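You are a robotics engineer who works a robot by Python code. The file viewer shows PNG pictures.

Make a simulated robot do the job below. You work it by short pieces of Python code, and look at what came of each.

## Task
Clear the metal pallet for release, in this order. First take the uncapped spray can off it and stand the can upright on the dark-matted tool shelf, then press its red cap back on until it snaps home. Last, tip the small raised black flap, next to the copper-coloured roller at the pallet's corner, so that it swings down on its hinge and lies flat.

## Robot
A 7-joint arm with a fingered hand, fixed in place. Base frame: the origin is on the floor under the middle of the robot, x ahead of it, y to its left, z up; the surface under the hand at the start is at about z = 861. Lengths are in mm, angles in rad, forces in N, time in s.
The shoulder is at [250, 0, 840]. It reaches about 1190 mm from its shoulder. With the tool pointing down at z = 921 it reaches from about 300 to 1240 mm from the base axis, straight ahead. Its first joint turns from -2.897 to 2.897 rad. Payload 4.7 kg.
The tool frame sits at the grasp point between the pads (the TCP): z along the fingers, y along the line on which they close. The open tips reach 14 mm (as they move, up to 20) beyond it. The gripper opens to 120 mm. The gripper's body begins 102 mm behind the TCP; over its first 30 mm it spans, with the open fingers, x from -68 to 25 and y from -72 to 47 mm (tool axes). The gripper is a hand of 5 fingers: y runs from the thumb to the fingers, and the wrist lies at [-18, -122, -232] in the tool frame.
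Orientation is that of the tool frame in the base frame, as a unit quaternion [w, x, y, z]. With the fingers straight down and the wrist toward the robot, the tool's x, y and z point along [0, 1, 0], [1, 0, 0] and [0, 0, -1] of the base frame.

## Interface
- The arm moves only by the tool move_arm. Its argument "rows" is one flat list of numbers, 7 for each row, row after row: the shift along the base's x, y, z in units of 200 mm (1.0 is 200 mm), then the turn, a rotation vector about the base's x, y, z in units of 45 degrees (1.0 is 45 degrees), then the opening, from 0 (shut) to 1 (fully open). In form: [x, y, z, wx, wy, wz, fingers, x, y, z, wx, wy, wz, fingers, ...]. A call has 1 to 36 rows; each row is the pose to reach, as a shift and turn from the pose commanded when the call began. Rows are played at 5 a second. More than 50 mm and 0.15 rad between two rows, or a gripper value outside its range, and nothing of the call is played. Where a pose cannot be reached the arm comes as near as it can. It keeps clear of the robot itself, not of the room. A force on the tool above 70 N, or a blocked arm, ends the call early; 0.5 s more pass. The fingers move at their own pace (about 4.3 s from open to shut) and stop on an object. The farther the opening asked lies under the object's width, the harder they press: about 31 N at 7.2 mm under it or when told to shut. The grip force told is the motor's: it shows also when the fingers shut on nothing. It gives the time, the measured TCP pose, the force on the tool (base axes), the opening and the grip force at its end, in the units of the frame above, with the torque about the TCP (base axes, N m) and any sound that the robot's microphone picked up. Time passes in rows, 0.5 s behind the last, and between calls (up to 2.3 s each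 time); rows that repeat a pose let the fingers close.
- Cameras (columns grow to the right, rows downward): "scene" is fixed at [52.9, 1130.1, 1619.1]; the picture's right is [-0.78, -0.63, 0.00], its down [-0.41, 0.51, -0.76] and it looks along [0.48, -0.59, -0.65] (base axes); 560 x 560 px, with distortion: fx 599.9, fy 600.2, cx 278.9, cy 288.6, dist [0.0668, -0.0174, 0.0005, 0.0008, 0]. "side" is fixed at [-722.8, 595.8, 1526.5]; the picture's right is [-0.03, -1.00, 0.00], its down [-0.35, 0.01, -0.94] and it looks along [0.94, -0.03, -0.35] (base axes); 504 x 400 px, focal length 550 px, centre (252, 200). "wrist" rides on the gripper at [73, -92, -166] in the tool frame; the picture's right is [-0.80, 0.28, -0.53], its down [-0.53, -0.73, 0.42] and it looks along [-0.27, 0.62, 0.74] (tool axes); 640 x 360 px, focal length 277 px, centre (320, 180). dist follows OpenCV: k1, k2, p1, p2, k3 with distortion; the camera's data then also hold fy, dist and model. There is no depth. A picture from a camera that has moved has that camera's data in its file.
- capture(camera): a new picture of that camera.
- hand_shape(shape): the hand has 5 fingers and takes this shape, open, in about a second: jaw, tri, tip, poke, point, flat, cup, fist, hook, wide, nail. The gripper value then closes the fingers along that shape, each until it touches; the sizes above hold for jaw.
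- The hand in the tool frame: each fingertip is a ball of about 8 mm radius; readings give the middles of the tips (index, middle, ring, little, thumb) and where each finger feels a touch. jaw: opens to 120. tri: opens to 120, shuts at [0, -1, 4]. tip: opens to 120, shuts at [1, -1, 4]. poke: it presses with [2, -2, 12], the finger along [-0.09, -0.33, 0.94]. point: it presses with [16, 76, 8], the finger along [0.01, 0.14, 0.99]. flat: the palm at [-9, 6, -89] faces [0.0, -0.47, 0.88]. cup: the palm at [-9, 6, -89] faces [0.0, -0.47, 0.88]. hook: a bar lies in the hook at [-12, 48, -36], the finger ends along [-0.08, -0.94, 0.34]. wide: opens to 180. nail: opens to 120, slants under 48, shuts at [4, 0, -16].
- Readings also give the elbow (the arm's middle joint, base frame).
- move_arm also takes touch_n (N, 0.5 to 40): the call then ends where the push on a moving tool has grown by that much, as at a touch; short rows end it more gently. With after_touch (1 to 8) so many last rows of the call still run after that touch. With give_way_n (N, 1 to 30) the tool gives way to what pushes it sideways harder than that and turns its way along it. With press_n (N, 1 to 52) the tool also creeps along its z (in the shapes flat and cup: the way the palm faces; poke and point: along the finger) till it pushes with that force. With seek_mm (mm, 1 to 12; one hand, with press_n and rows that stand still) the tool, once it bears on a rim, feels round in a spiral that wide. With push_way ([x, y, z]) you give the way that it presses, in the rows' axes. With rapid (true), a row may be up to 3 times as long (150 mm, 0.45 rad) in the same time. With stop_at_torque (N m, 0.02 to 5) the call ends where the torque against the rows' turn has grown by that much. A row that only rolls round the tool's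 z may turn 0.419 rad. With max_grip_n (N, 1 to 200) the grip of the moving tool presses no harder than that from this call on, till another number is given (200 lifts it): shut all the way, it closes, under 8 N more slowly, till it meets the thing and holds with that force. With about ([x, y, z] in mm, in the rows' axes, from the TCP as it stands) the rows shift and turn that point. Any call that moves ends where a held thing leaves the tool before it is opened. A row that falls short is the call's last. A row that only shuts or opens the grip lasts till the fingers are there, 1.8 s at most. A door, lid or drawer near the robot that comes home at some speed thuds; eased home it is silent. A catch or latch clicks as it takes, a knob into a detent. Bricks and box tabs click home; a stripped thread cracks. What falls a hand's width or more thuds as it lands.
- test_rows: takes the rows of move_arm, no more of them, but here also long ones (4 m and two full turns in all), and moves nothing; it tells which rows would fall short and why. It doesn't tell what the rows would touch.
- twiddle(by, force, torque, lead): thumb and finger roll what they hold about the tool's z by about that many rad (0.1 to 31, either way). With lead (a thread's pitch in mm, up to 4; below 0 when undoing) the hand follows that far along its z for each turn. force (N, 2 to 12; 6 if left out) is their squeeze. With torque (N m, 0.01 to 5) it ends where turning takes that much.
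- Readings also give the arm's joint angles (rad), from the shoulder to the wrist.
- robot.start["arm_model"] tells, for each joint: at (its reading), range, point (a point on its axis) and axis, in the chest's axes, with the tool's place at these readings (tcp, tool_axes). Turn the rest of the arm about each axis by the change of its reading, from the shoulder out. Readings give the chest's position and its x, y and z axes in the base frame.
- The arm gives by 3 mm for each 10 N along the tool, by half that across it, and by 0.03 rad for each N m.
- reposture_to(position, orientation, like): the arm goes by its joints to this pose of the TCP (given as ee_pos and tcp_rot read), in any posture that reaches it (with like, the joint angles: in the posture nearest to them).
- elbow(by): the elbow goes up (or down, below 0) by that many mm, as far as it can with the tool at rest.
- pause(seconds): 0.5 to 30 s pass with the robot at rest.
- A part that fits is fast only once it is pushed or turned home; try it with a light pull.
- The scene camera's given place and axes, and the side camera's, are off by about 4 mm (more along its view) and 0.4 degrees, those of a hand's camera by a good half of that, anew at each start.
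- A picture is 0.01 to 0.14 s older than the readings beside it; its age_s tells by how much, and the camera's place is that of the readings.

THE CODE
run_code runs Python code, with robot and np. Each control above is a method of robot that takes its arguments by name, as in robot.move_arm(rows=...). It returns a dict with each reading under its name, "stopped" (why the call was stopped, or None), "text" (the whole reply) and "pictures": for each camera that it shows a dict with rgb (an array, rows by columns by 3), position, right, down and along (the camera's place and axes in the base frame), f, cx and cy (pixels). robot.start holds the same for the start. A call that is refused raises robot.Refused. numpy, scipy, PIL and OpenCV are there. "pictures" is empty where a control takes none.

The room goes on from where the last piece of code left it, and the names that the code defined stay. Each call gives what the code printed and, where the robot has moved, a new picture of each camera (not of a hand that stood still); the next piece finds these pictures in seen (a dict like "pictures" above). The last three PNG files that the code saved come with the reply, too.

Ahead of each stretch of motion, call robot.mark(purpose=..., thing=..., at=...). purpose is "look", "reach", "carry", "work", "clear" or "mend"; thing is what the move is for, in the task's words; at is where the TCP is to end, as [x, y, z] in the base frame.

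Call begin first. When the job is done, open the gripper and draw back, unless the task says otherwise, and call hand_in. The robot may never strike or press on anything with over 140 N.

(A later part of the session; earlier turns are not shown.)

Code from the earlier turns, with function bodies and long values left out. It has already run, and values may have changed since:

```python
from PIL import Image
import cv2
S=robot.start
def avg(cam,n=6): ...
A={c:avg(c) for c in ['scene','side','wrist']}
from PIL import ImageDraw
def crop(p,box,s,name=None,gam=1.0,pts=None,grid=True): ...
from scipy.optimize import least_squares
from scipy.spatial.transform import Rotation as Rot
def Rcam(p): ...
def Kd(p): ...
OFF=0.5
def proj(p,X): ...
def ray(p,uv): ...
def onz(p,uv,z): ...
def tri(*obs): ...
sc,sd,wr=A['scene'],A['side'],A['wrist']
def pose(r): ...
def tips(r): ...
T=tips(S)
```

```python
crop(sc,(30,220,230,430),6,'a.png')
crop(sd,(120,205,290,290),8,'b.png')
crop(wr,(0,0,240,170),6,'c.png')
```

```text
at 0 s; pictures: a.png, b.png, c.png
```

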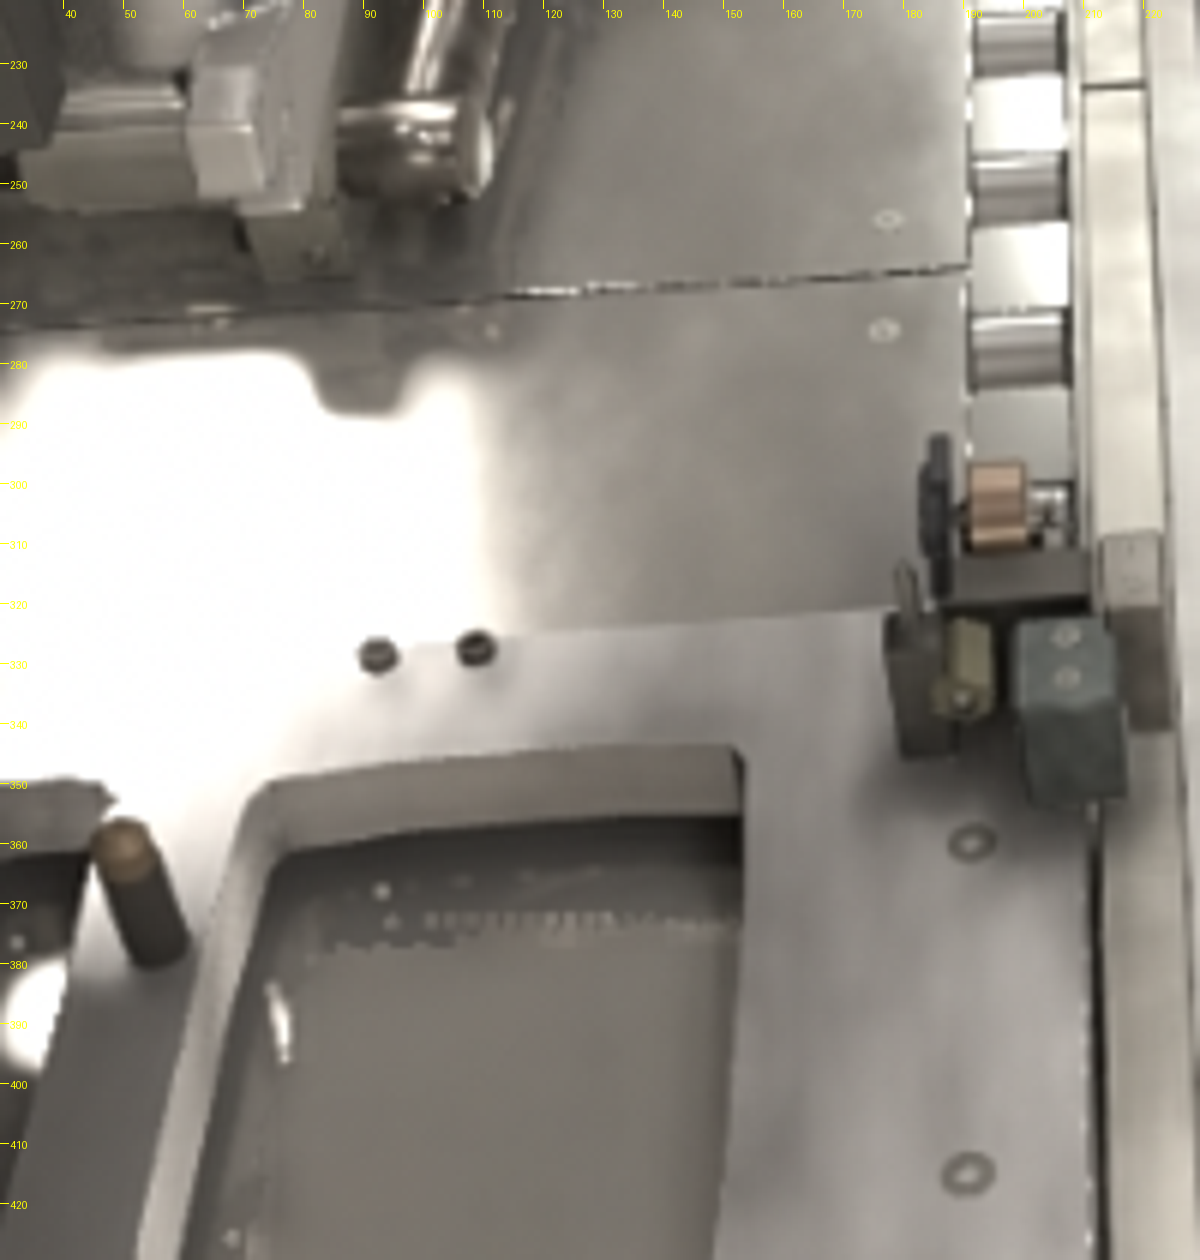

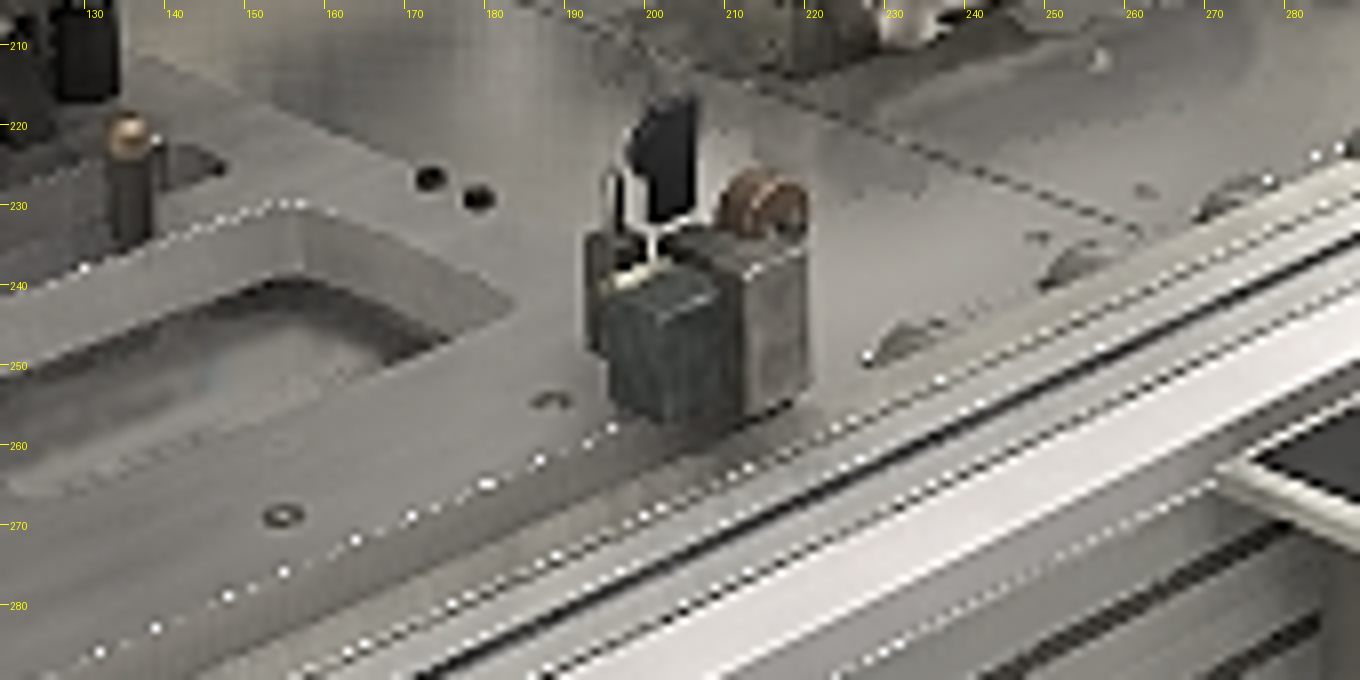

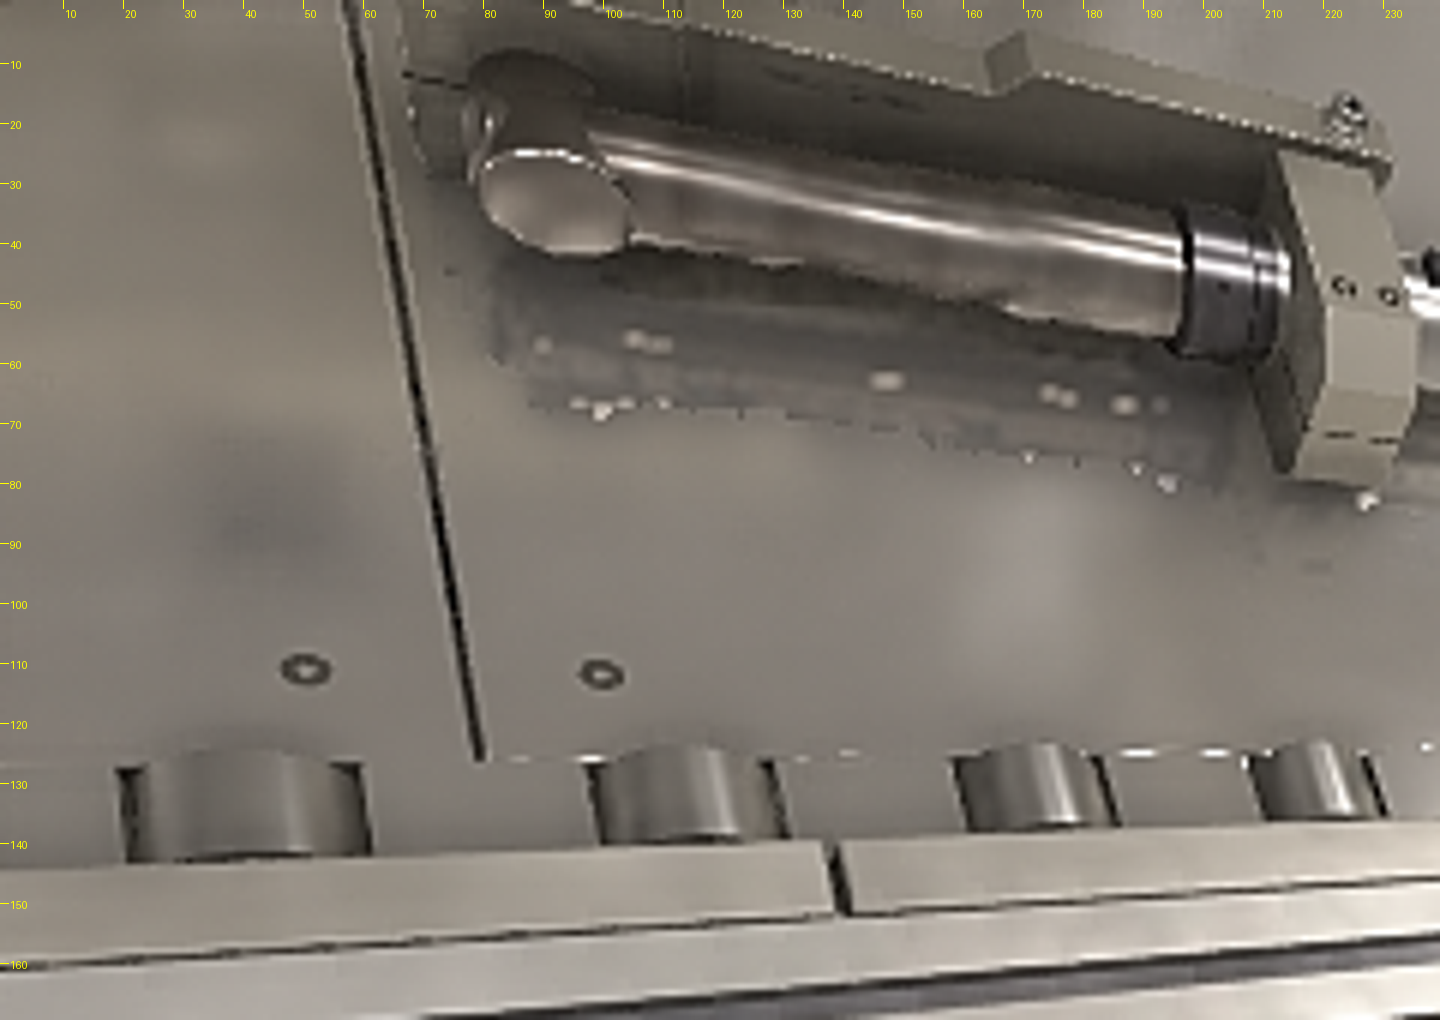

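```python
for c in A: A[c]['cam']=c
CAMS=['scene','side','wrist']
CAL={c:np.zeros(6) for c in CAMS}
def cor(p,cal=None):
    d=(cal or CAL)[p['cam']]; R=Rcam(p); U,_,V=np.linalg.svd(R); R=U@V
    q=dict(p); q['position']=p['position']+R.T@d[:3]
    R2=Rot.from_rotvec(d[3:]*np.pi/180).as_matrix()@R
    q['right'],q['down'],q['along']=R2; return q
KN=[(sc,T[0],(309.6,70.6),.6),(sc,T[1],(315.5,68.3),.8),(sc,T[2],(321.7,62.3),.8),(sc,T[3],(328.9,47.7),.8),(sc,T[4],(373.2,87.0),.6),
(sd,T[0],(374,133.2),.5),(sd,T[1],(381.1,133.8),.5),(sd,T[3],(396.5,123.9),.5),(sd,T[4],(390.6,145.9),.5),
(wr,T[0],(329,166.5),1.2),(wr,T[1],(346.3,179),1.2),(wr,T[2],(367.5,188.3),1.2),(wr,T[4],(276.5,346),2.5)]
LM={'nozzle':[(sc,(150.5,472)),(sd,(72.2,229.7))],
'captop':[(sc,(364.2,235.0)),(sd,(362.3,253))],
'c1':[(sc,(421.5,291.5)),(sd,(363.5,301))],
's1':[(sc,(191.4,359.8)),(sd,(188.3,254.7))],
's2':[(sc,(190.8,415.1)),(sd,(154.9,268.9))],
'b1':[(sc,(92.5,328.6)),(sd,(173.3,226.8))],
'b2':[(sc,(108.9,327.5)),(sd,(179.3,229.2))],
'pin':[(sc,(49.8,360.5)),(sd,(135.5,221.3))],
's3':[(sc,(176.9,274.4)),(sd,(249.4,234.3)),(wr,(50.4,111))],
's4':[(sc,(177.4,256)),(sd,(262.5,228.3)),(wr,(99.7,111.8))],
'gap':[(sc,(215,233.9)),(wr,(139.3,146))],
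'seam':[(sc,(190.3,263.8)),(wr,(79.4,126))],
}
def BA(verbose=True):
    names=list(LM)
    X0=np.array([tri(*[(cor(p),uv) for p,uv in LM[n]])[0] for n in names])
    def f(x):
        cal={c:x[6*i:6*i+6] for i,c in enumerate(CAMS)}; X=x[18:].reshape(-1,3); r=[]
        for c in CAMS:
            s=np.array([3,3,5,.3,.3,.3])*(0.55 if c=='wrist' else 1); r+=list(cal[c]/s)
        cache={}
        def C(p):
            if id(p) not in cache: cache[id(p)]=cor(p,cal)
            return cache[id(p)]
        for p,Y,uv,s in KN: r+=list((proj(C(p),Y)[0]-uv)/s)
        for n,Y in zip(names,X):
            for p,uv in LM[n]: r+=list((proj(C(p),Y)[0]-uv)/(0.7 if p['cam']=='wrist' else 0.35))
        return np.array(r)
    s=least_squares(f,np.r_[np.concatenate([CAL[c] for c in CAMS]),X0.ravel()],loss='soft_l1',f_scale=2)
    for i,c in enumerate(CAMS): CAL[c]=s.x[6*i:6*i+6]
    cov=np.linalg.inv(s.jac.T@s.jac); sdv=np.sqrt(np.diag(cov))[18:].reshape(-1,3)
    X=dict(zip(names,s.x[18:].reshape(-1,3)))
    if verbose:
        print(CAL,s.cost)
        for n,e in zip(names,sdv): print(n,X[n].round(1),e.round(1),[(proj(cor(p),X[n])[0]-uv).round(1).tolist() for p,uv in LM[n]])
        print([(proj(cor(p),Y)[0]-uv).round(1).tolist() for p,Y,uv,s_ in KN])
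    return X
X=BA()
a,b=cor(sc),cor(sd)
for n,u,v in [('c2',(355,137),(473,223.5)),('c3',(273,301.5),(272,264)),('c4',(251,142),(394,202)),('flap',(186,292.5),(205.7,216.5)),('platecorner',(24,131),(57.5,49.5))]:
    print(n,tri((a,u),(b,v)))
```

```text
{'scene': array([-2.087, -0.52 , -1.925,  0.177,  0.384, -0.115]), 'side': array([ 0.81 ,  1.089,  1.72 , -0.03 , -0.145, -0.183]), 'wrist': array([ 0.83 ,  1.368,  2.002,  0.118, -0.09 ,  0.116])} 6.7974288029448156
nozzle [ 387.8  943.5 1050.3] [2.3 2.  2.6] [[0.0, -0.1], [-0.1, 0.1]]
captop [544.1 263.3 904.5] [1.5 1.5 1.5] [[0.0, -0.1], [-0.1, 0.2]]
c1 [391.2 291.6 855.9] [1.6 1.5 1.6] [[-0.0, 0.2], [0.1, -0.2]]
s1 [584.4 712.1 890.2] [2.  1.7 2.4] [[-0.0, 0.1], [0.2, -0.2]]
s2 [506.5 789.8 890.2] [2.  1.8 2.5] [[0.0, -0.0], [-0.0, 0.0]]
b1 [765.3 768.5 893.1] [2.7 1.8 2.8] [[-0.0, 0.0], [0.1, -0.1]]
b2 [745.4 749.6 893.5] [2.6 1.7 2.7] [[0.0, -0.0], [-0.0, 0.0]]
pin [725.6 869.8 928.3] [2.9 1.9 3. ] [[0.0, -0.1], [-0.1, 0.1]]
s3 [801.3 545.  849.7] [1.8 1.4 2. ] [[-0.1, 0.1], [-0.0, -0.3], [-0.0, 0.7]]
s4 [844.1 502.7 849.7] [1.9 1.3 2. ] [[-0.0, 0.0], [0.1, -0.1], [-0.0, 0.2]]
gap [816.6 416.  869.8] [1.8 1.3 2. ] [[0.1, 0.0], [0.1, -0.3]]
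seam [804.4 504.1 849.9] [1.8 1.4 2.1] [[0.0, 0.0], [0.0, -0.1]]
[[0.2, -0.2], [0.2, -0.4], [0.3, -0.2], [-0.1, 0.2], [-0.4, -0.0], [0.3, 0.3], [0.1, 0.1], [-0.3, 0.1], [-0.1, 0.2], [0.8, -0.0], [-0.1, -0.1], [-0.2, 0.2], [-0.4, -0.2]]
c2 (array([ 844.52 , -159.804,  853.568]), [array([-0. ,  0.1]), array([ 0. , -0.1])])
c3 (array([595.711, 490.715, 853.241]), [array([-0.1,  0.7]), array([ 0.3, -0.4])])
c4 (array([1051.155,   32.269,  851.028]), [array([ 0. , -0.1]), array([-0.,  0.])])
flap (array([631.237, 665.888, 978.333]), [array([-0. ,  0.3]), array([ 0.1, -0.1])])
platecorner (array([ 437.885,  942.61 , 1425.585]), [array([-0. ,  1.4]), array([ 0.2, -0.4])])
at 0 s; pictures: none, as the robot has not moved
```

```python
def circ(c,r,z,n=60):
    t=np.linspace(0,2*np.pi,n,endpoint=False); return np.c_[c[0]+r*np.cos(t),c[1]+r*np.sin(t),np.full(n,z)]
can=X['nozzle'][:2]; cap=X['captop'][:2]
M=np.vstack([circ(can,33,890),circ(can,33,1016),circ(can,15,1040,30),circ(can,7.5,1050,15)])
i1=crop(sd,(45,220,110,310),11,pts=proj(b,M)); i2=crop(sc,(110,450,210,560),9,pts=proj(a,M))
def hcat(ims,name):
    W=sum(i.width for i in ims);H=max(i.height for i in ims);o=Image.new('RGB',(W,H));x=0
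    for i in ims:o.paste(i,(x,0));x+=i.width
    o.save(name)
hcat([i1,i2],'a.png')
M=np.vstack([circ(cap,33,855),circ(cap,33,903)])
hcat([crop(sc,(335,215,395,275),9,pts=proj(a,M)),crop(sd,(340,240,385,285),12,pts=proj(b,M)),crop(wr,(70,310,160,360),6,pts=proj(cor(wr),M))],'b.png')
for n,u,v in [('platebolt',(3.5,92),(72.3,43.5)),('platecorner_bot',(31,158),(58,58)),('cyl top',(47,181),(130,109)),('box',(325,548),(116,325))]:
    print(n,tri((a,u),(b,v)))
```

```text
platebolt (array([ 486.135,  924.795, 1433.814]), [array([0. , 1.9]), array([ 0.2, -0.6])])
platecorner_bot (array([ 436.236,  943.988, 1407.708]), [array([ 0. , -0.9]), array([-0.1,  0.3])])
cyl top (array([ 626.472,  841.34 , 1267.43 ]), [array([-0.1,  0.8]), array([ 0.2, -0.3])])
box (array([231.675, 832.199, 907.92 ]), [array([ 0.1, -0.9]), array([-0.4,  0.3])])
at 0 s; pictures: a.png, b.png
```

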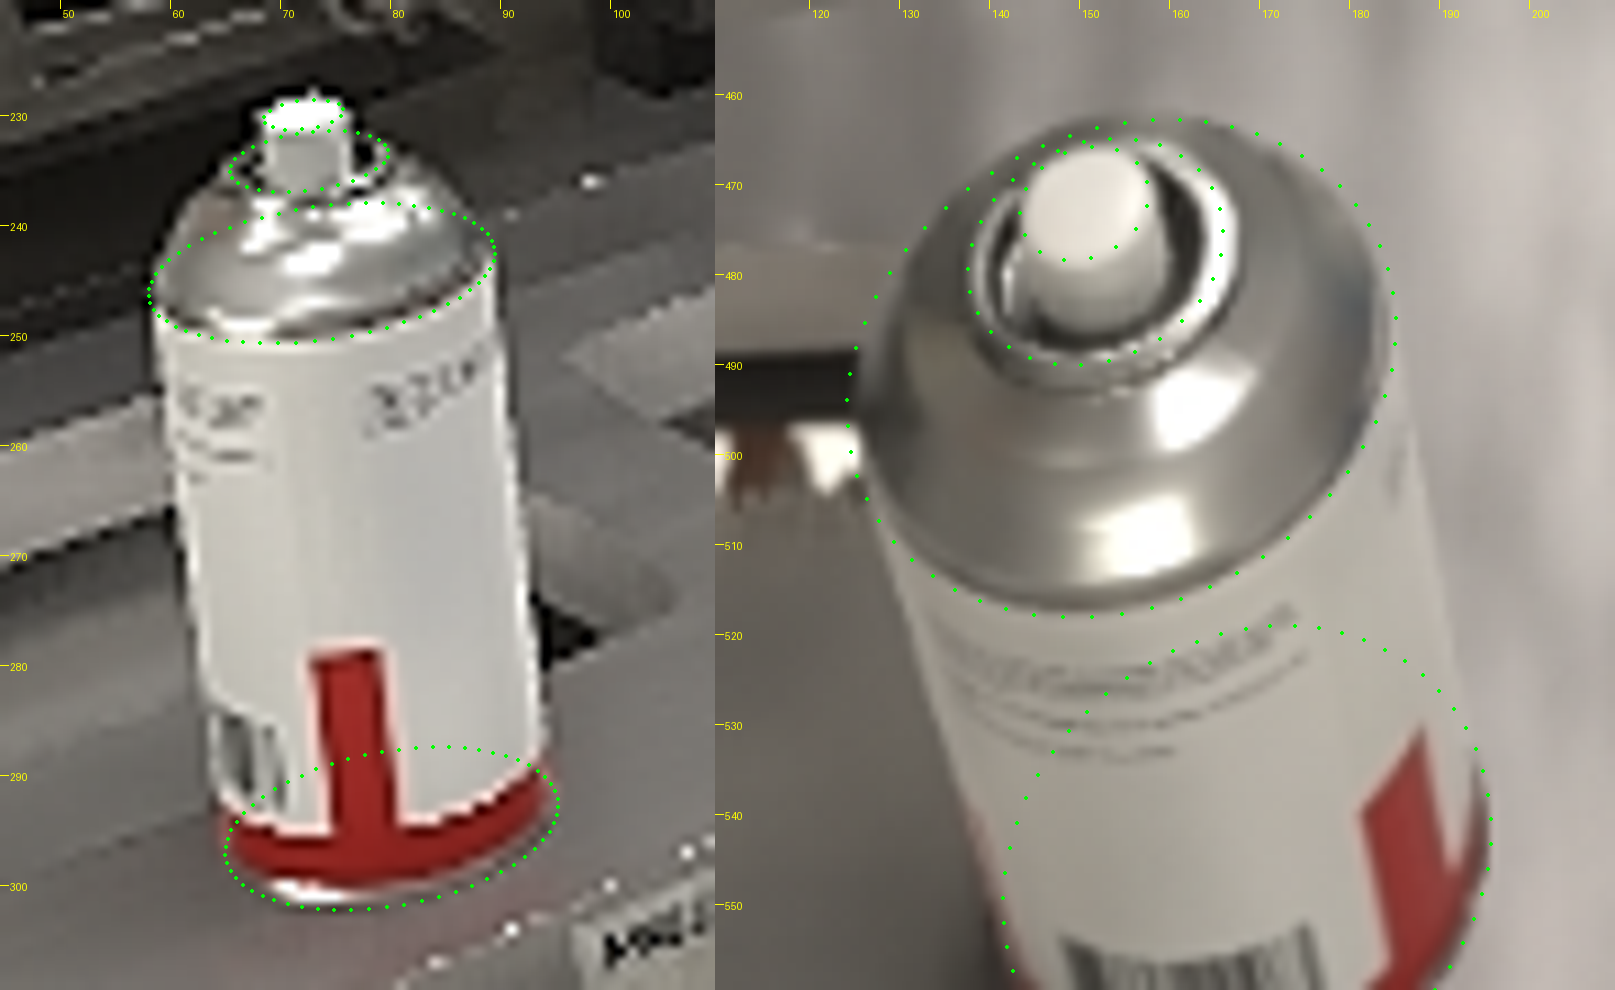

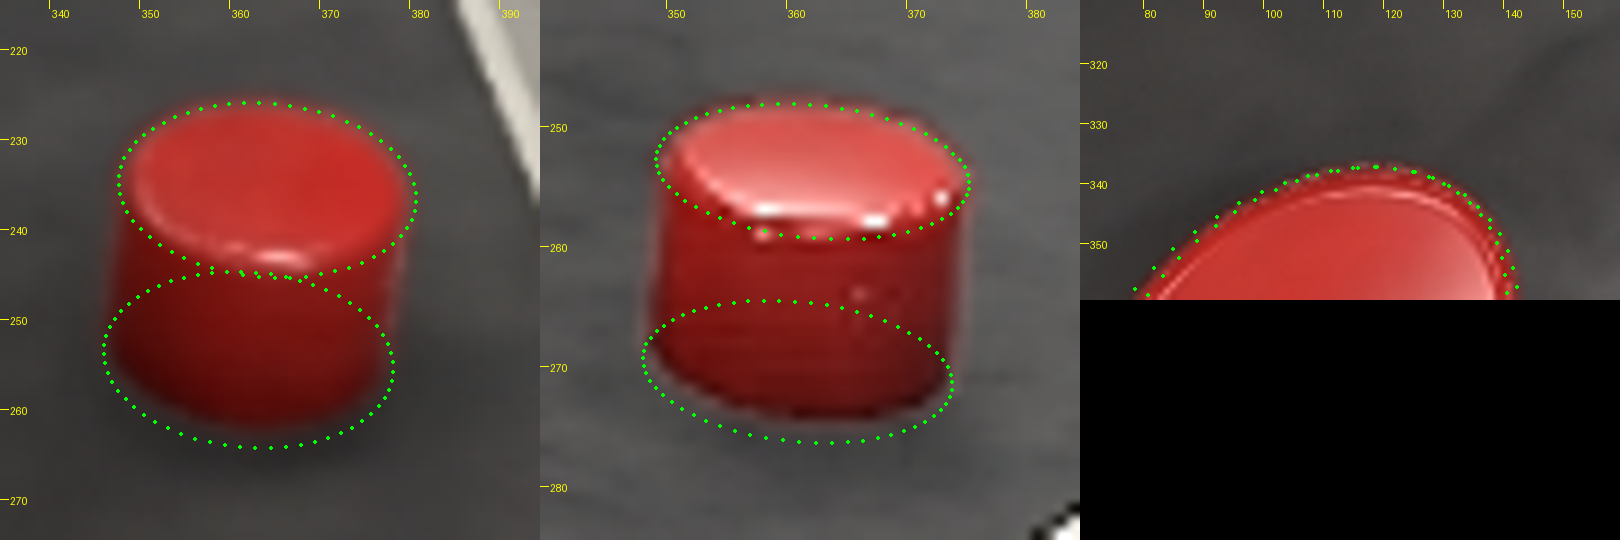

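```python
from scipy.interpolate import CubicSpline, PchipInterpolator
from scipy.spatial.transform import Slerp
U=np.array([1,-1,0])/2**.5; V=np.array([1,1,0])/2**.5; Z=np.array([0,0,1.])
def uvz(X): X=np.array(X,float); return np.stack([X@U,X@V,X@Z],-1)
def xyz(u,v,z): return u*U+v*V+z*Z
print('plate edge',uvz(onz(a,(88,0),1425.5)),uvz(onz(b,(280,33),1425.5)),uvz(onz(b,(170,41),1425.5)))
def onv(p,uv,v):
    r=ray(p,uv); return p['position']+r*(v-p['position']@V)/(r@V)
for q in [(206.5,216.5),(201,217.5),(197.7,222),(198,226),(200.5,226.5),(200.7,232.5),(206.5,230.5)]: print(q,uvz(onv(b,q,917)))
R0=np.array([[0,1,0],[1,0,0],[0,0,-1.]]).T
def Ryaw(d): return Rot.from_euler('z',d,degrees=True).as_matrix()@R0
CMD={'p':np.array([667,198,1176.]),'R':R0.copy(),'g':1.0}
p_,R_=pose(S)
CT={'p':R_.T@(wr['position']-p_),'R':Rcam(wr)@R_}
def wcam(p,R):
    q=dict(wr); q['position']=p+R@CT['p']; q['right'],q['down'],q['along']=CT['R']@R.T; return cor(q)
def bez(pts,n=400):
    from scipy.interpolate import BSpline
    pts=np.array(pts,float); k=min(2,len(pts)-1); m=len(pts)
    kn=np.r_[np.zeros(k),np.linspace(0,1,m-k+1),np.ones(k)]
    return BSpline(kn,pts,k)(np.linspace(0,1,n))
def plan(pts,R1=None,g1=None,step=42,rstep=0.11,rspan=(0,1),gspan=(0,1),nmin=3,ramp=3):
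    C=bez([CMD['p']]+list(pts)); s=np.r_[0,np.cumsum(np.linalg.norm(np.diff(C,axis=0),axis=1))]; L=s[-1]
    R1=CMD['R'] if R1 is None else R1; g1=CMD['g'] if g1 is None else g1
    rv=Rot.from_matrix(R1@CMD['R'].T).as_rotvec()
    for n in range(nmin,37):
        i=np.arange(n)+.5; w=np.minimum(1,np.minimum(i,n-i)/ramp); f=np.cumsum(w)/w.sum()
        fr=np.clip((f-rspan[0])/(rspan[1]-rspan[0]),0,1)
        if L*w.max()/w.sum()<=step and np.diff(np.r_[0,fr]).max()*np.linalg.norm(rv)<=rstep: break
    out=[]
    for k in range(n):
        p=np.array([np.interp(f[k]*L,s,C[:,j]) for j in range(3)]) if L>1e-6 else C[0]
        fg=np.clip((f[k]-gspan[0])/(gspan[1]-gspan[0]),0,1)
        out.append((p,Rot.from_rotvec(rv*fr[k]).as_matrix()@CMD['R'],CMD['g']+(g1-CMD['g'])*fg))
    return out
def torows(tr):
    rows=[]
    for p,R,g in tr:
        rows+=list((p-CMD['p'])/200)+list(Rot.from_matrix(R@CMD['R'].T).as_rotvec()/(np.pi/4))+[float(np.clip(g,0,1))]
    return [float(x) for x in rows]
LOG=[]
def go(tr,**kw):
    r=robot.move_arm(rows=torows(tr),**kw); LOG.append(r)
    CMD['p'],CMD['R'],CMD['g']=tr[-1]
    if r['stopped'] or 'press_n' in kw or 'give_way_n' in kw: CMD['p']=pose(r)[0]
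    print(r['text']); return r
def snap(n=4):
    o={c:avg(c,n) for c in CAMS}
    for c in o:o[c]['cam']=c
    return o
Rg=Ryaw(45)
pg=np.r_[can,990]-Rg@np.array([-2,-1,0])
tr=plan([pg+[0,0,100]],Rg,0.9)
print(len(tr),robot.test_rows(rows=torows(tr+[(pg,Rg,.9)]))['text'])
for p,R,g in tr:
    w=wcam(p,R); print(p.round(),proj(w,[625,672,958])[0].round(),np.linalg.norm(w['position']-[625,672,958]).round(),uvz(w['position']).round(),proj(w,X['nozzle'])[0].round())
```

```text
plate edge [ -53.438  971.375 1425.5  ] [ 332.345  970.006 1425.5  ] [ -69.437  973.1   1425.5  ]
(206.5, 216.5) [-22.213 917.    977.317]
(201, 217.5) [-41.703 917.    980.311]
(197.7, 222) [-53.738 917.    971.223]
(198, 226) [-53.24  917.    959.708]
(200.5, 226.5) [-44.611 917.    955.569]
(200.7, 232.5) [-44.694 917.    938.342]
(206.5, 230.5) [-23.869 917.    937.427]
23 would fall short: row 20, 21, 22, 23, 24 (row 20: the arm is stretched; short by 17.0 mm and 0.017 rad; no clear posture reaches the last pose from here; it does with the tool turned by [0.367, 0.367, 0.0] rad about the base axes)
fingertips at the last pose, as now bent (base frame): [[429.0, 999.0, 986.0], [443.0, 985.0, 985.0], [458.0, 971.0, 990.0], [470.0, 957.0, 1012.0], [337.0, 897.0, 987.0]]
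[ 665.  204. 1175.] [-350.   59.] 552.0 [ 211.  600. 1339.] [2908.  538.]
[ 658.  223. 1173.] [-285.   63.] 539.0 [ 193.  606. 1337.] [3445.  662.]
[ 646.  254. 1170.] [-194.   70.] 519.0 [ 163.  616. 1333.] [5198. 1061.]
[ 632.  291. 1165.] [-105.   79.] 497.0 [ 128.  628. 1329.] [17415.  3796.]
[ 618.  329. 1161.] [-33.  89.] 476.0 [  92.  640. 1324.] [-9803. -2266.]
[ 604.  366. 1157.] [ 28. 100.] 457.0 [  57.  653. 1320.] [-3399.  -827.]
[ 590.  404. 1152.] [ 80. 112.] 441.0 [  22.  665. 1316.] [-1881.  -478.]
[ 576.  441. 1148.] [124. 124.] 428.0 [ -13.  677. 1311.] [-1199.  -315.]
[ 562.  478. 1144.] [164. 137.] 417.0 [ -47.  689. 1307.] [-810. -216.]
[ 548.  516. 1139.] [199. 151.] 409.0 [ -82.  702. 1303.] [-557. -148.]
[ 534.  553. 1135.] [231. 165.] 405.0 [-116.  714. 1299.] [-379.  -96.]
[ 520.  590. 1131.] [260. 181.] 404.0 [-150.  727. 1294.] [-246.  -54.]
[ 506.  628. 1127.] [287. 197.] 406.0 [-184.  739. 1290.] [-143.  -17.]
[ 492.  665. 1122.] [312. 215.] 411.0 [-218.  752. 1286.] [-59.  16.]
[ 478.  703. 1118.] [336. 234.] 419.0 [-251.  765. 1281.] [10. 47.]
[ 464.  740. 1114.] [359. 254.] 430.0 [-285.  778. 1277.] [68. 77.]
[ 450.  777. 1109.] [380. 276.] 443.0 [-318.  791. 1273.] [119. 107.]
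[ 436.  815. 1105.] [402. 300.] 459.0 [-351.  804. 1268.] [164. 136.]
[ 422.  852. 1101.] [422. 327.] 477.0 [-385.  818. 1264.] [204. 167.]
[ 408.  890. 1096.] [443. 356.] 496.0 [-418.  831. 1260.] [241. 199.]
[ 396.  921. 1093.] [461. 383.] 514.0 [-445.  842. 1256.] [270. 228.]
[ 389.  939. 1091.] [471. 401.] 525.0 [-461.  849. 1254.] [286. 246.]
[ 387.  946. 1090.] [475. 407.] 529.0 [-467.  851. 1253.] [292. 252.]
at 0 s; pictures: scene, wrist, side
```

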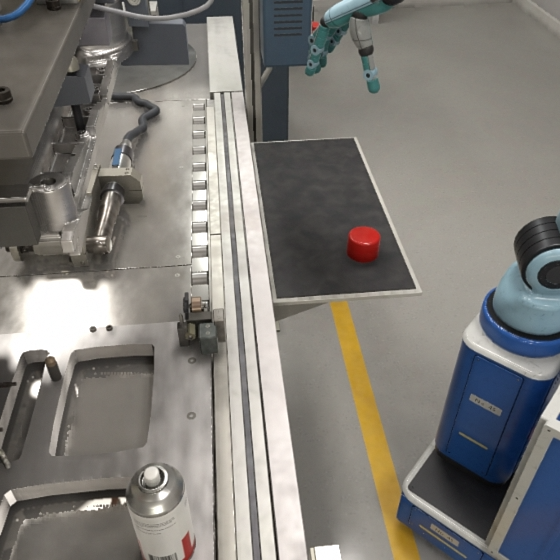

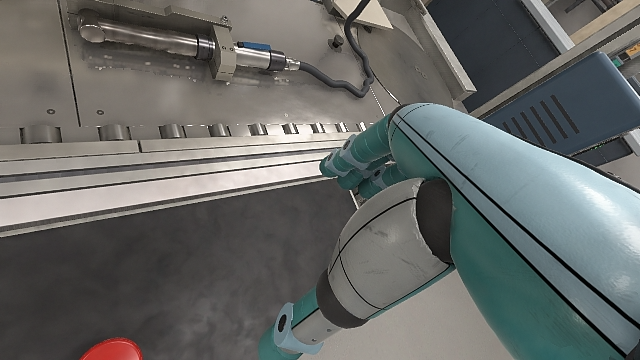

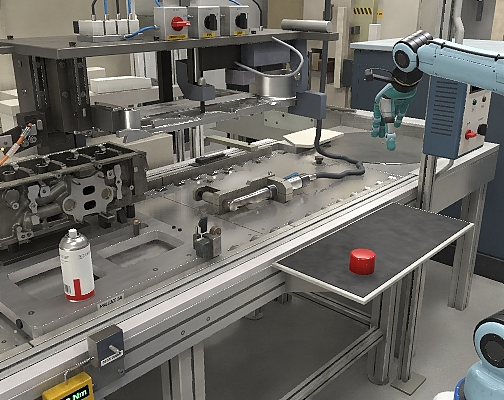

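```python
def Rt(yaw,th): return Ryaw(yaw)@Rot.from_euler('y',th,degrees=True).as_matrix()
AM=S['arm_model']; CH=np.array(S['chest position'])
def fk(q):
    R=np.eye(3);t=np.zeros(3);pts=[]
    for i in range(7):
        P_=np.array(AM['point'][i]);ax=np.array(AM['axis'][i]);ax=ax/np.linalg.norm(ax)
        pts.append(R@P_+t+CH)
        Q=Rot.from_rotvec(ax*(q[i]-AM['at'][i])).as_matrix()
        t=t+R@(P_-Q@P_);R=R@Q
    return R@np.array(AM['tcp'])+t+CH,R@np.array(AM['tool_axes']).T,np.array(pts)
rg=np.array(AM['range'])
def ik(p,R,q0):
    def f(q):
        pp,RR,_=fk(q); return np.r_[pp-p,300*Rot.from_matrix(RR@R.T).as_rotvec(),2*(q-q0)]
    s=least_squares(f,np.clip(q0,rg[:,0]+1e-3,rg[:,1]-1e-3),bounds=(rg[:,0],rg[:,1])); return s.x,np.linalg.norm(s.fun[:6])
def sim(tr,q0,every=4):
    q=np.array(q0)
    for i,(p,R,g) in enumerate(tr):
        q,e=ik(p,R,q)
        if i%every==0 or i==len(tr)-1: print(p.round(),q.round(2),round(e,1),'wrist uvz',uvz(fk(q)[2][5]).round())
    return q
Rg=Rt(20,40); print(Rg)
d=Ryaw(20)[:,0]
pg=np.r_[can,985]-Rg@np.array([-1,-1,2])
pre=pg-d*115+Z*55
tr=plan([pre-d*150+Z*60,pre],Rg,0.92,rspan=(0,.9))
q=sim(tr+[(pg,Rg,1)],S['joint angles'])
pl=np.array([610,360,955.])
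for yw in [20,0,-15]:
    t2=[(pg+(pl-pg)*f+Z*100*np.sin(np.pi*f)**.5,Rt(20+(yw-20)*f,40),.5) for f in np.linspace(0,1,11)]
    sim(t2,q,5)
    print(yw,len(tr),robot.test_rows(rows=torows(tr+t2))['text'])
```

```text
[[-0.262  0.94  -0.22 ]
 [ 0.72   0.342  0.604]
 [ 0.643  0.    -0.766]]
[ 665.  204. 1175.] [-0.56 -0.32  0.13  1.65 -0.35  1.13  0.62] 0.0 wrist uvz [ 253.  514. 1407.]
[ 617.  330. 1156.] [-0.81 -0.29  0.16  1.65 -0.34  1.07  0.87] 0.0 wrist uvz [ 168.  545. 1385.]
[ 560.  481. 1130.] [-1.05 -0.21  0.2   1.61 -0.35  0.92  1.12] 0.0 wrist uvz [  66.  587. 1346.]
[ 504.  632. 1100.] [-1.22 -0.07  0.26  1.52 -0.39  0.71  1.34] 0.0 wrist uvz [ -35.  635. 1295.]
[ 448.  781. 1062.] [-1.34  0.13  0.3   1.37 -0.48  0.5   1.55] 0.0 wrist uvz [-139.  689. 1228.]
[389. 943. 987.] [-1.46  0.52  0.25  1.   -0.6   0.59  1.73] 0.0 wrist uvz [-296.  762. 1154.]
[389. 943. 987.] [-1.46  0.52  0.25  1.   -0.6   0.59  1.73] 0.0 wrist uvz [-296.  762. 1154.]
[ 499.  652. 1071.] [-1.18 -0.1   0.31  1.63 -0.25  0.4   1.25] 0.0 wrist uvz [ -12.  634. 1238.]
[610. 360. 955.] [-0.5  -0.64  0.8   1.85  1.    0.52 -0.35] 0.0 wrist uvz [ 273.  506. 1121.]
20 20 every row is in reach
fingertips at the last pose, as now bent (base frame): [[670.0, 391.0, 957.0], [675.0, 377.0, 943.0], [682.0, 360.0, 934.0], [690.0, 333.0, 939.0], [543.0, 338.0, 953.0]]
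[389. 943. 987.] [-1.46  0.52  0.25  1.   -0.6   0.59  1.73] 0.0 wrist uvz [-296.  762. 1154.]
[ 499.  652. 1071.] [-1.25 -0.12  0.35  1.6  -0.62  0.51  1.73] 0.0 wrist uvz [ -44.  620. 1238.]
[610. 360. 955.] [-0.69 -0.51  0.47  2.13  0.07  0.15  0.88] 0.1 wrist uvz [ 205.  484. 1121.]
0 20 every row is in reach
fingertips at the last pose, as now bent (base frame): [[677.0, 368.0, 957.0], [677.0, 354.0, 943.0], [678.0, 335.0, 934.0], [676.0, 307.0, 939.0], [540.0, 362.0, 953.0]]
[389. 943. 987.] [-1.46  0.52  0.25  1.   -0.6   0.59  1.73] 0.0 wrist uvz [-296.  762. 1154.]
[ 499.  652. 1071.] [-1.3  -0.12  0.38  1.57 -0.78  0.63  1.98] 0.0 wrist uvz [ -70.  614. 1238.]
[610. 360. 955.] [-0.87 -0.61  0.61  2.05 -0.99  0.4   2.17] 0.0 wrist uvz [ 152.  483. 1121.]
-15 20 every row is in reach
fingertips at the last pose, as now bent (base frame): [[677.0, 350.0, 957.0], [673.0, 336.0, 943.0], [669.0, 318.0, 934.0], [660.0, 292.0, 939.0], [543.0, 380.0, 953.0]]
at 0 s; pictures: scene, wrist, side
```

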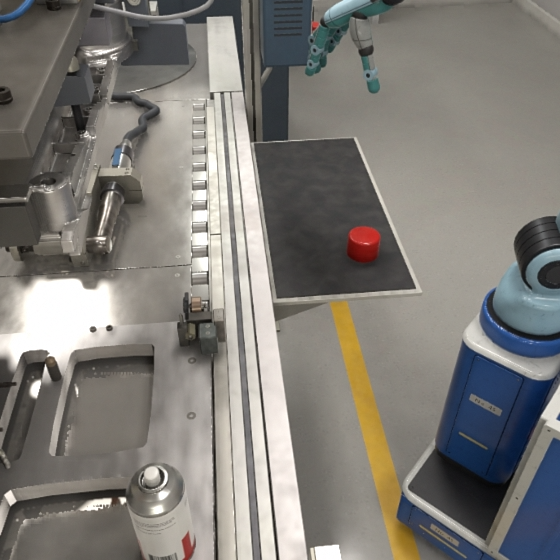

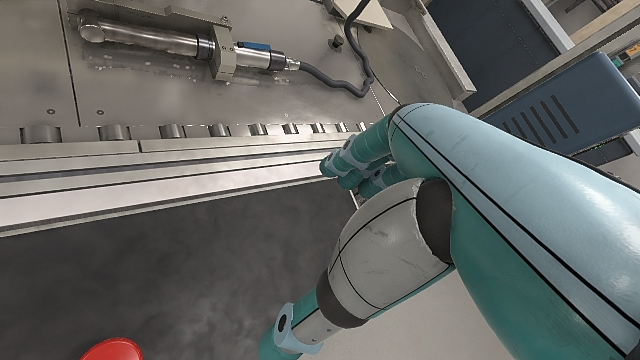

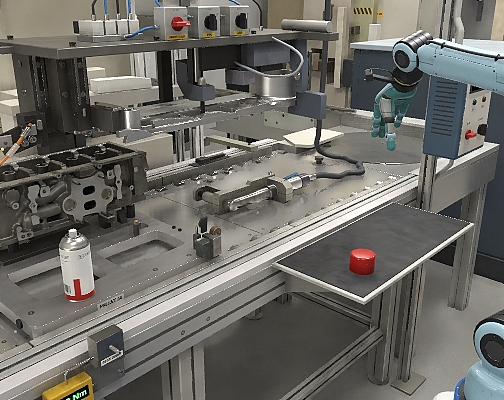

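```python
Rg=Rt(22,30); d=Ryaw(22)[:,0]
pg=np.r_[can,985]-Rg@np.array([-1,-1,2])
pre=pg-d*100+Z*55
tr=plan([pre-d*150+Z*65,pre],Rg,0.92,rspan=(0,.92))
q=sim(tr+[(pg,Rg,1),(pg+Z*40,Rg,1)],S['joint angles'],10)
for yw in [0,-8]:
    t2=[(pg+(pl-pg)*f+Z*100*np.sin(np.pi*f)**.5,Rt(22+(yw-22)*f,30),.5) for f in np.linspace(0,1,11)]
    sim(t2,q,5)
t=robot.test_rows(rows=torows(tr+[(pg+Z*40,Rg,1)]+t2))['text'];print(t)
if t.startswith('every row'):
    robot.mark(purpose='reach',thing='spray can',at=pg.tolist())
    r=go(tr)
```

```text
[ 665.  205. 1175.] [-0.56 -0.32  0.13  1.65 -0.36  1.14  0.62] 0.0 wrist uvz [ 253.  514. 1407.]
[ 533.  567. 1118.] [-1.17 -0.07  0.2   1.49 -0.41  0.94  1.2 ] 0.0 wrist uvz [  -9.  631. 1336.]
[389. 944. 987.] [-1.48  0.63  0.15  0.89 -0.51  0.8   1.5 ] 0.0 wrist uvz [-319.  778. 1179.]
[ 389.  944. 1027.] [-1.48  0.66  0.1   0.82 -0.47  0.88  1.44] 0.0 wrist uvz [-319.  778. 1219.]
[389. 944. 987.] [-1.48  0.63  0.15  0.89 -0.51  0.8   1.5 ] 0.0 wrist uvz [-319.  778. 1179.]
[ 499.  652. 1071.] [-1.27 -0.04  0.28  1.53 -0.56  0.7   1.56] 0.0 wrist uvz [ -67.  639. 1263.]
[610. 360. 955.] [-0.77 -0.45  0.4   2.09 -0.41  0.33  1.28] 0.0 wrist uvz [ 183.  506. 1147.]
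[389. 944. 987.] [-1.48  0.63  0.15  0.89 -0.51  0.8   1.5 ] 0.0 wrist uvz [-319.  778. 1179.]
[ 499.  652. 1071.] [-1.29 -0.03  0.29  1.52 -0.62  0.76  1.67] 0.0 wrist uvz [ -79.  637. 1263.]
[610. 360. 955.] [-0.84 -0.48  0.45  2.05 -0.71  0.44  1.7 ] 0.0 wrist uvz [ 158.  507. 1147.]
every row is in reach
fingertips at the last pose, as now bent (base frame): [[677.0, 359.0, 955.0], [675.0, 342.0, 944.0], [673.0, 322.0, 939.0], [668.0, 296.0, 949.0], [541.0, 371.0, 952.0]]
t: 4.5
ee_pos: [425.7, 852.5, 1043.2]
tcp_rot: [-0.214, 0.542, 0.8, 0.144]
contact_force: [-0.3, 0.0, -0.2]
wrist_torque: [0.03, -0.01, 0.01]
opening: 107.9
grasp_force: 0.0
shape: jaw
fingertips: [[7.6, 63.1, 5.2], [-12.7, 63.0, 5.1], [-33.1, 63.7, 0.6], [-51.1, 62.3, -19.9], [0.5, -65.3, 2.8]]
joint angles: [-1.41, 0.367, 0.229, 1.098, -0.471, 0.752, 1.438]
elbow: [290.9, 253.3, 1247.4]
joints allow a turn about the tool's z of: [1.047, -0.524]
chest position: [250.0, -0.1, 838.7]
chest axes: [[1.0, -0.0001, -0.0001], [0.0001, 1.0, -0.0002], [0.0001, 0.0002, 1.0]]
at 4 s; pictures: scene, wrist, side
```

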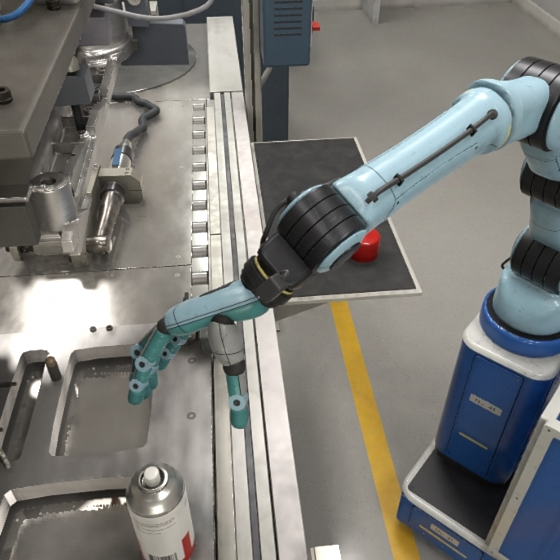

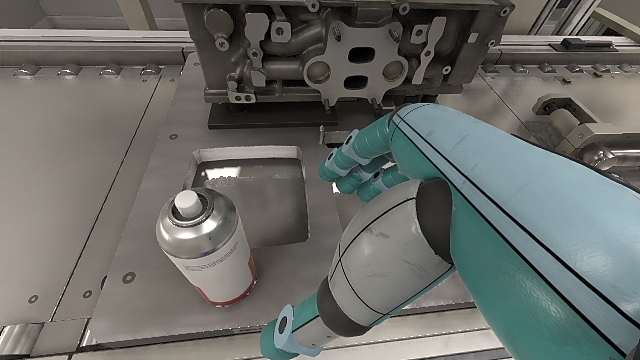

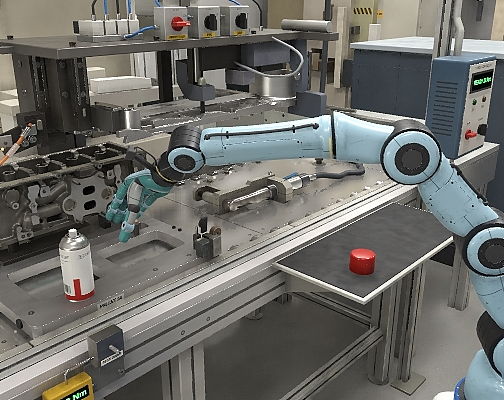

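```python
B=snap(); T1=tips(r); print(CMD['p'],pose(r)[0])
def canM(c,z0): return np.vstack([circ(c,32.5,z0),circ(c,32.5,z0+126),circ(c,15,z0+150,30),circ(c,7.5,z0+160,15)])
crop(B['wrist'],(140,170,290,320),7,'a.png',pts=proj(cor(B['wrist']),canM(can,890)))
crop(B['scene'],(115,340,265,440),9,'b.png',pts=proj(a,T1))
crop(B['side'],(95,190,150,250),16,'c.png',pts=proj(b,T1))
print(proj(a,T1),proj(b,T1))
```

```text
[ 426.275  850.997 1042.232] [ 425.7  852.5 1043.2]
[[136.794 398.366]
 [144.898 392.633]
 [152.403 383.791]
 [161.468 364.7  ]
 [238.828 419.671]] [[108.662 216.625]
 [116.651 219.431]
 [125.277 220.457]
 [135.938 215.543]
 [123.172 237.192]]
at 4 s; pictures: a.png, b.png, c.png
```

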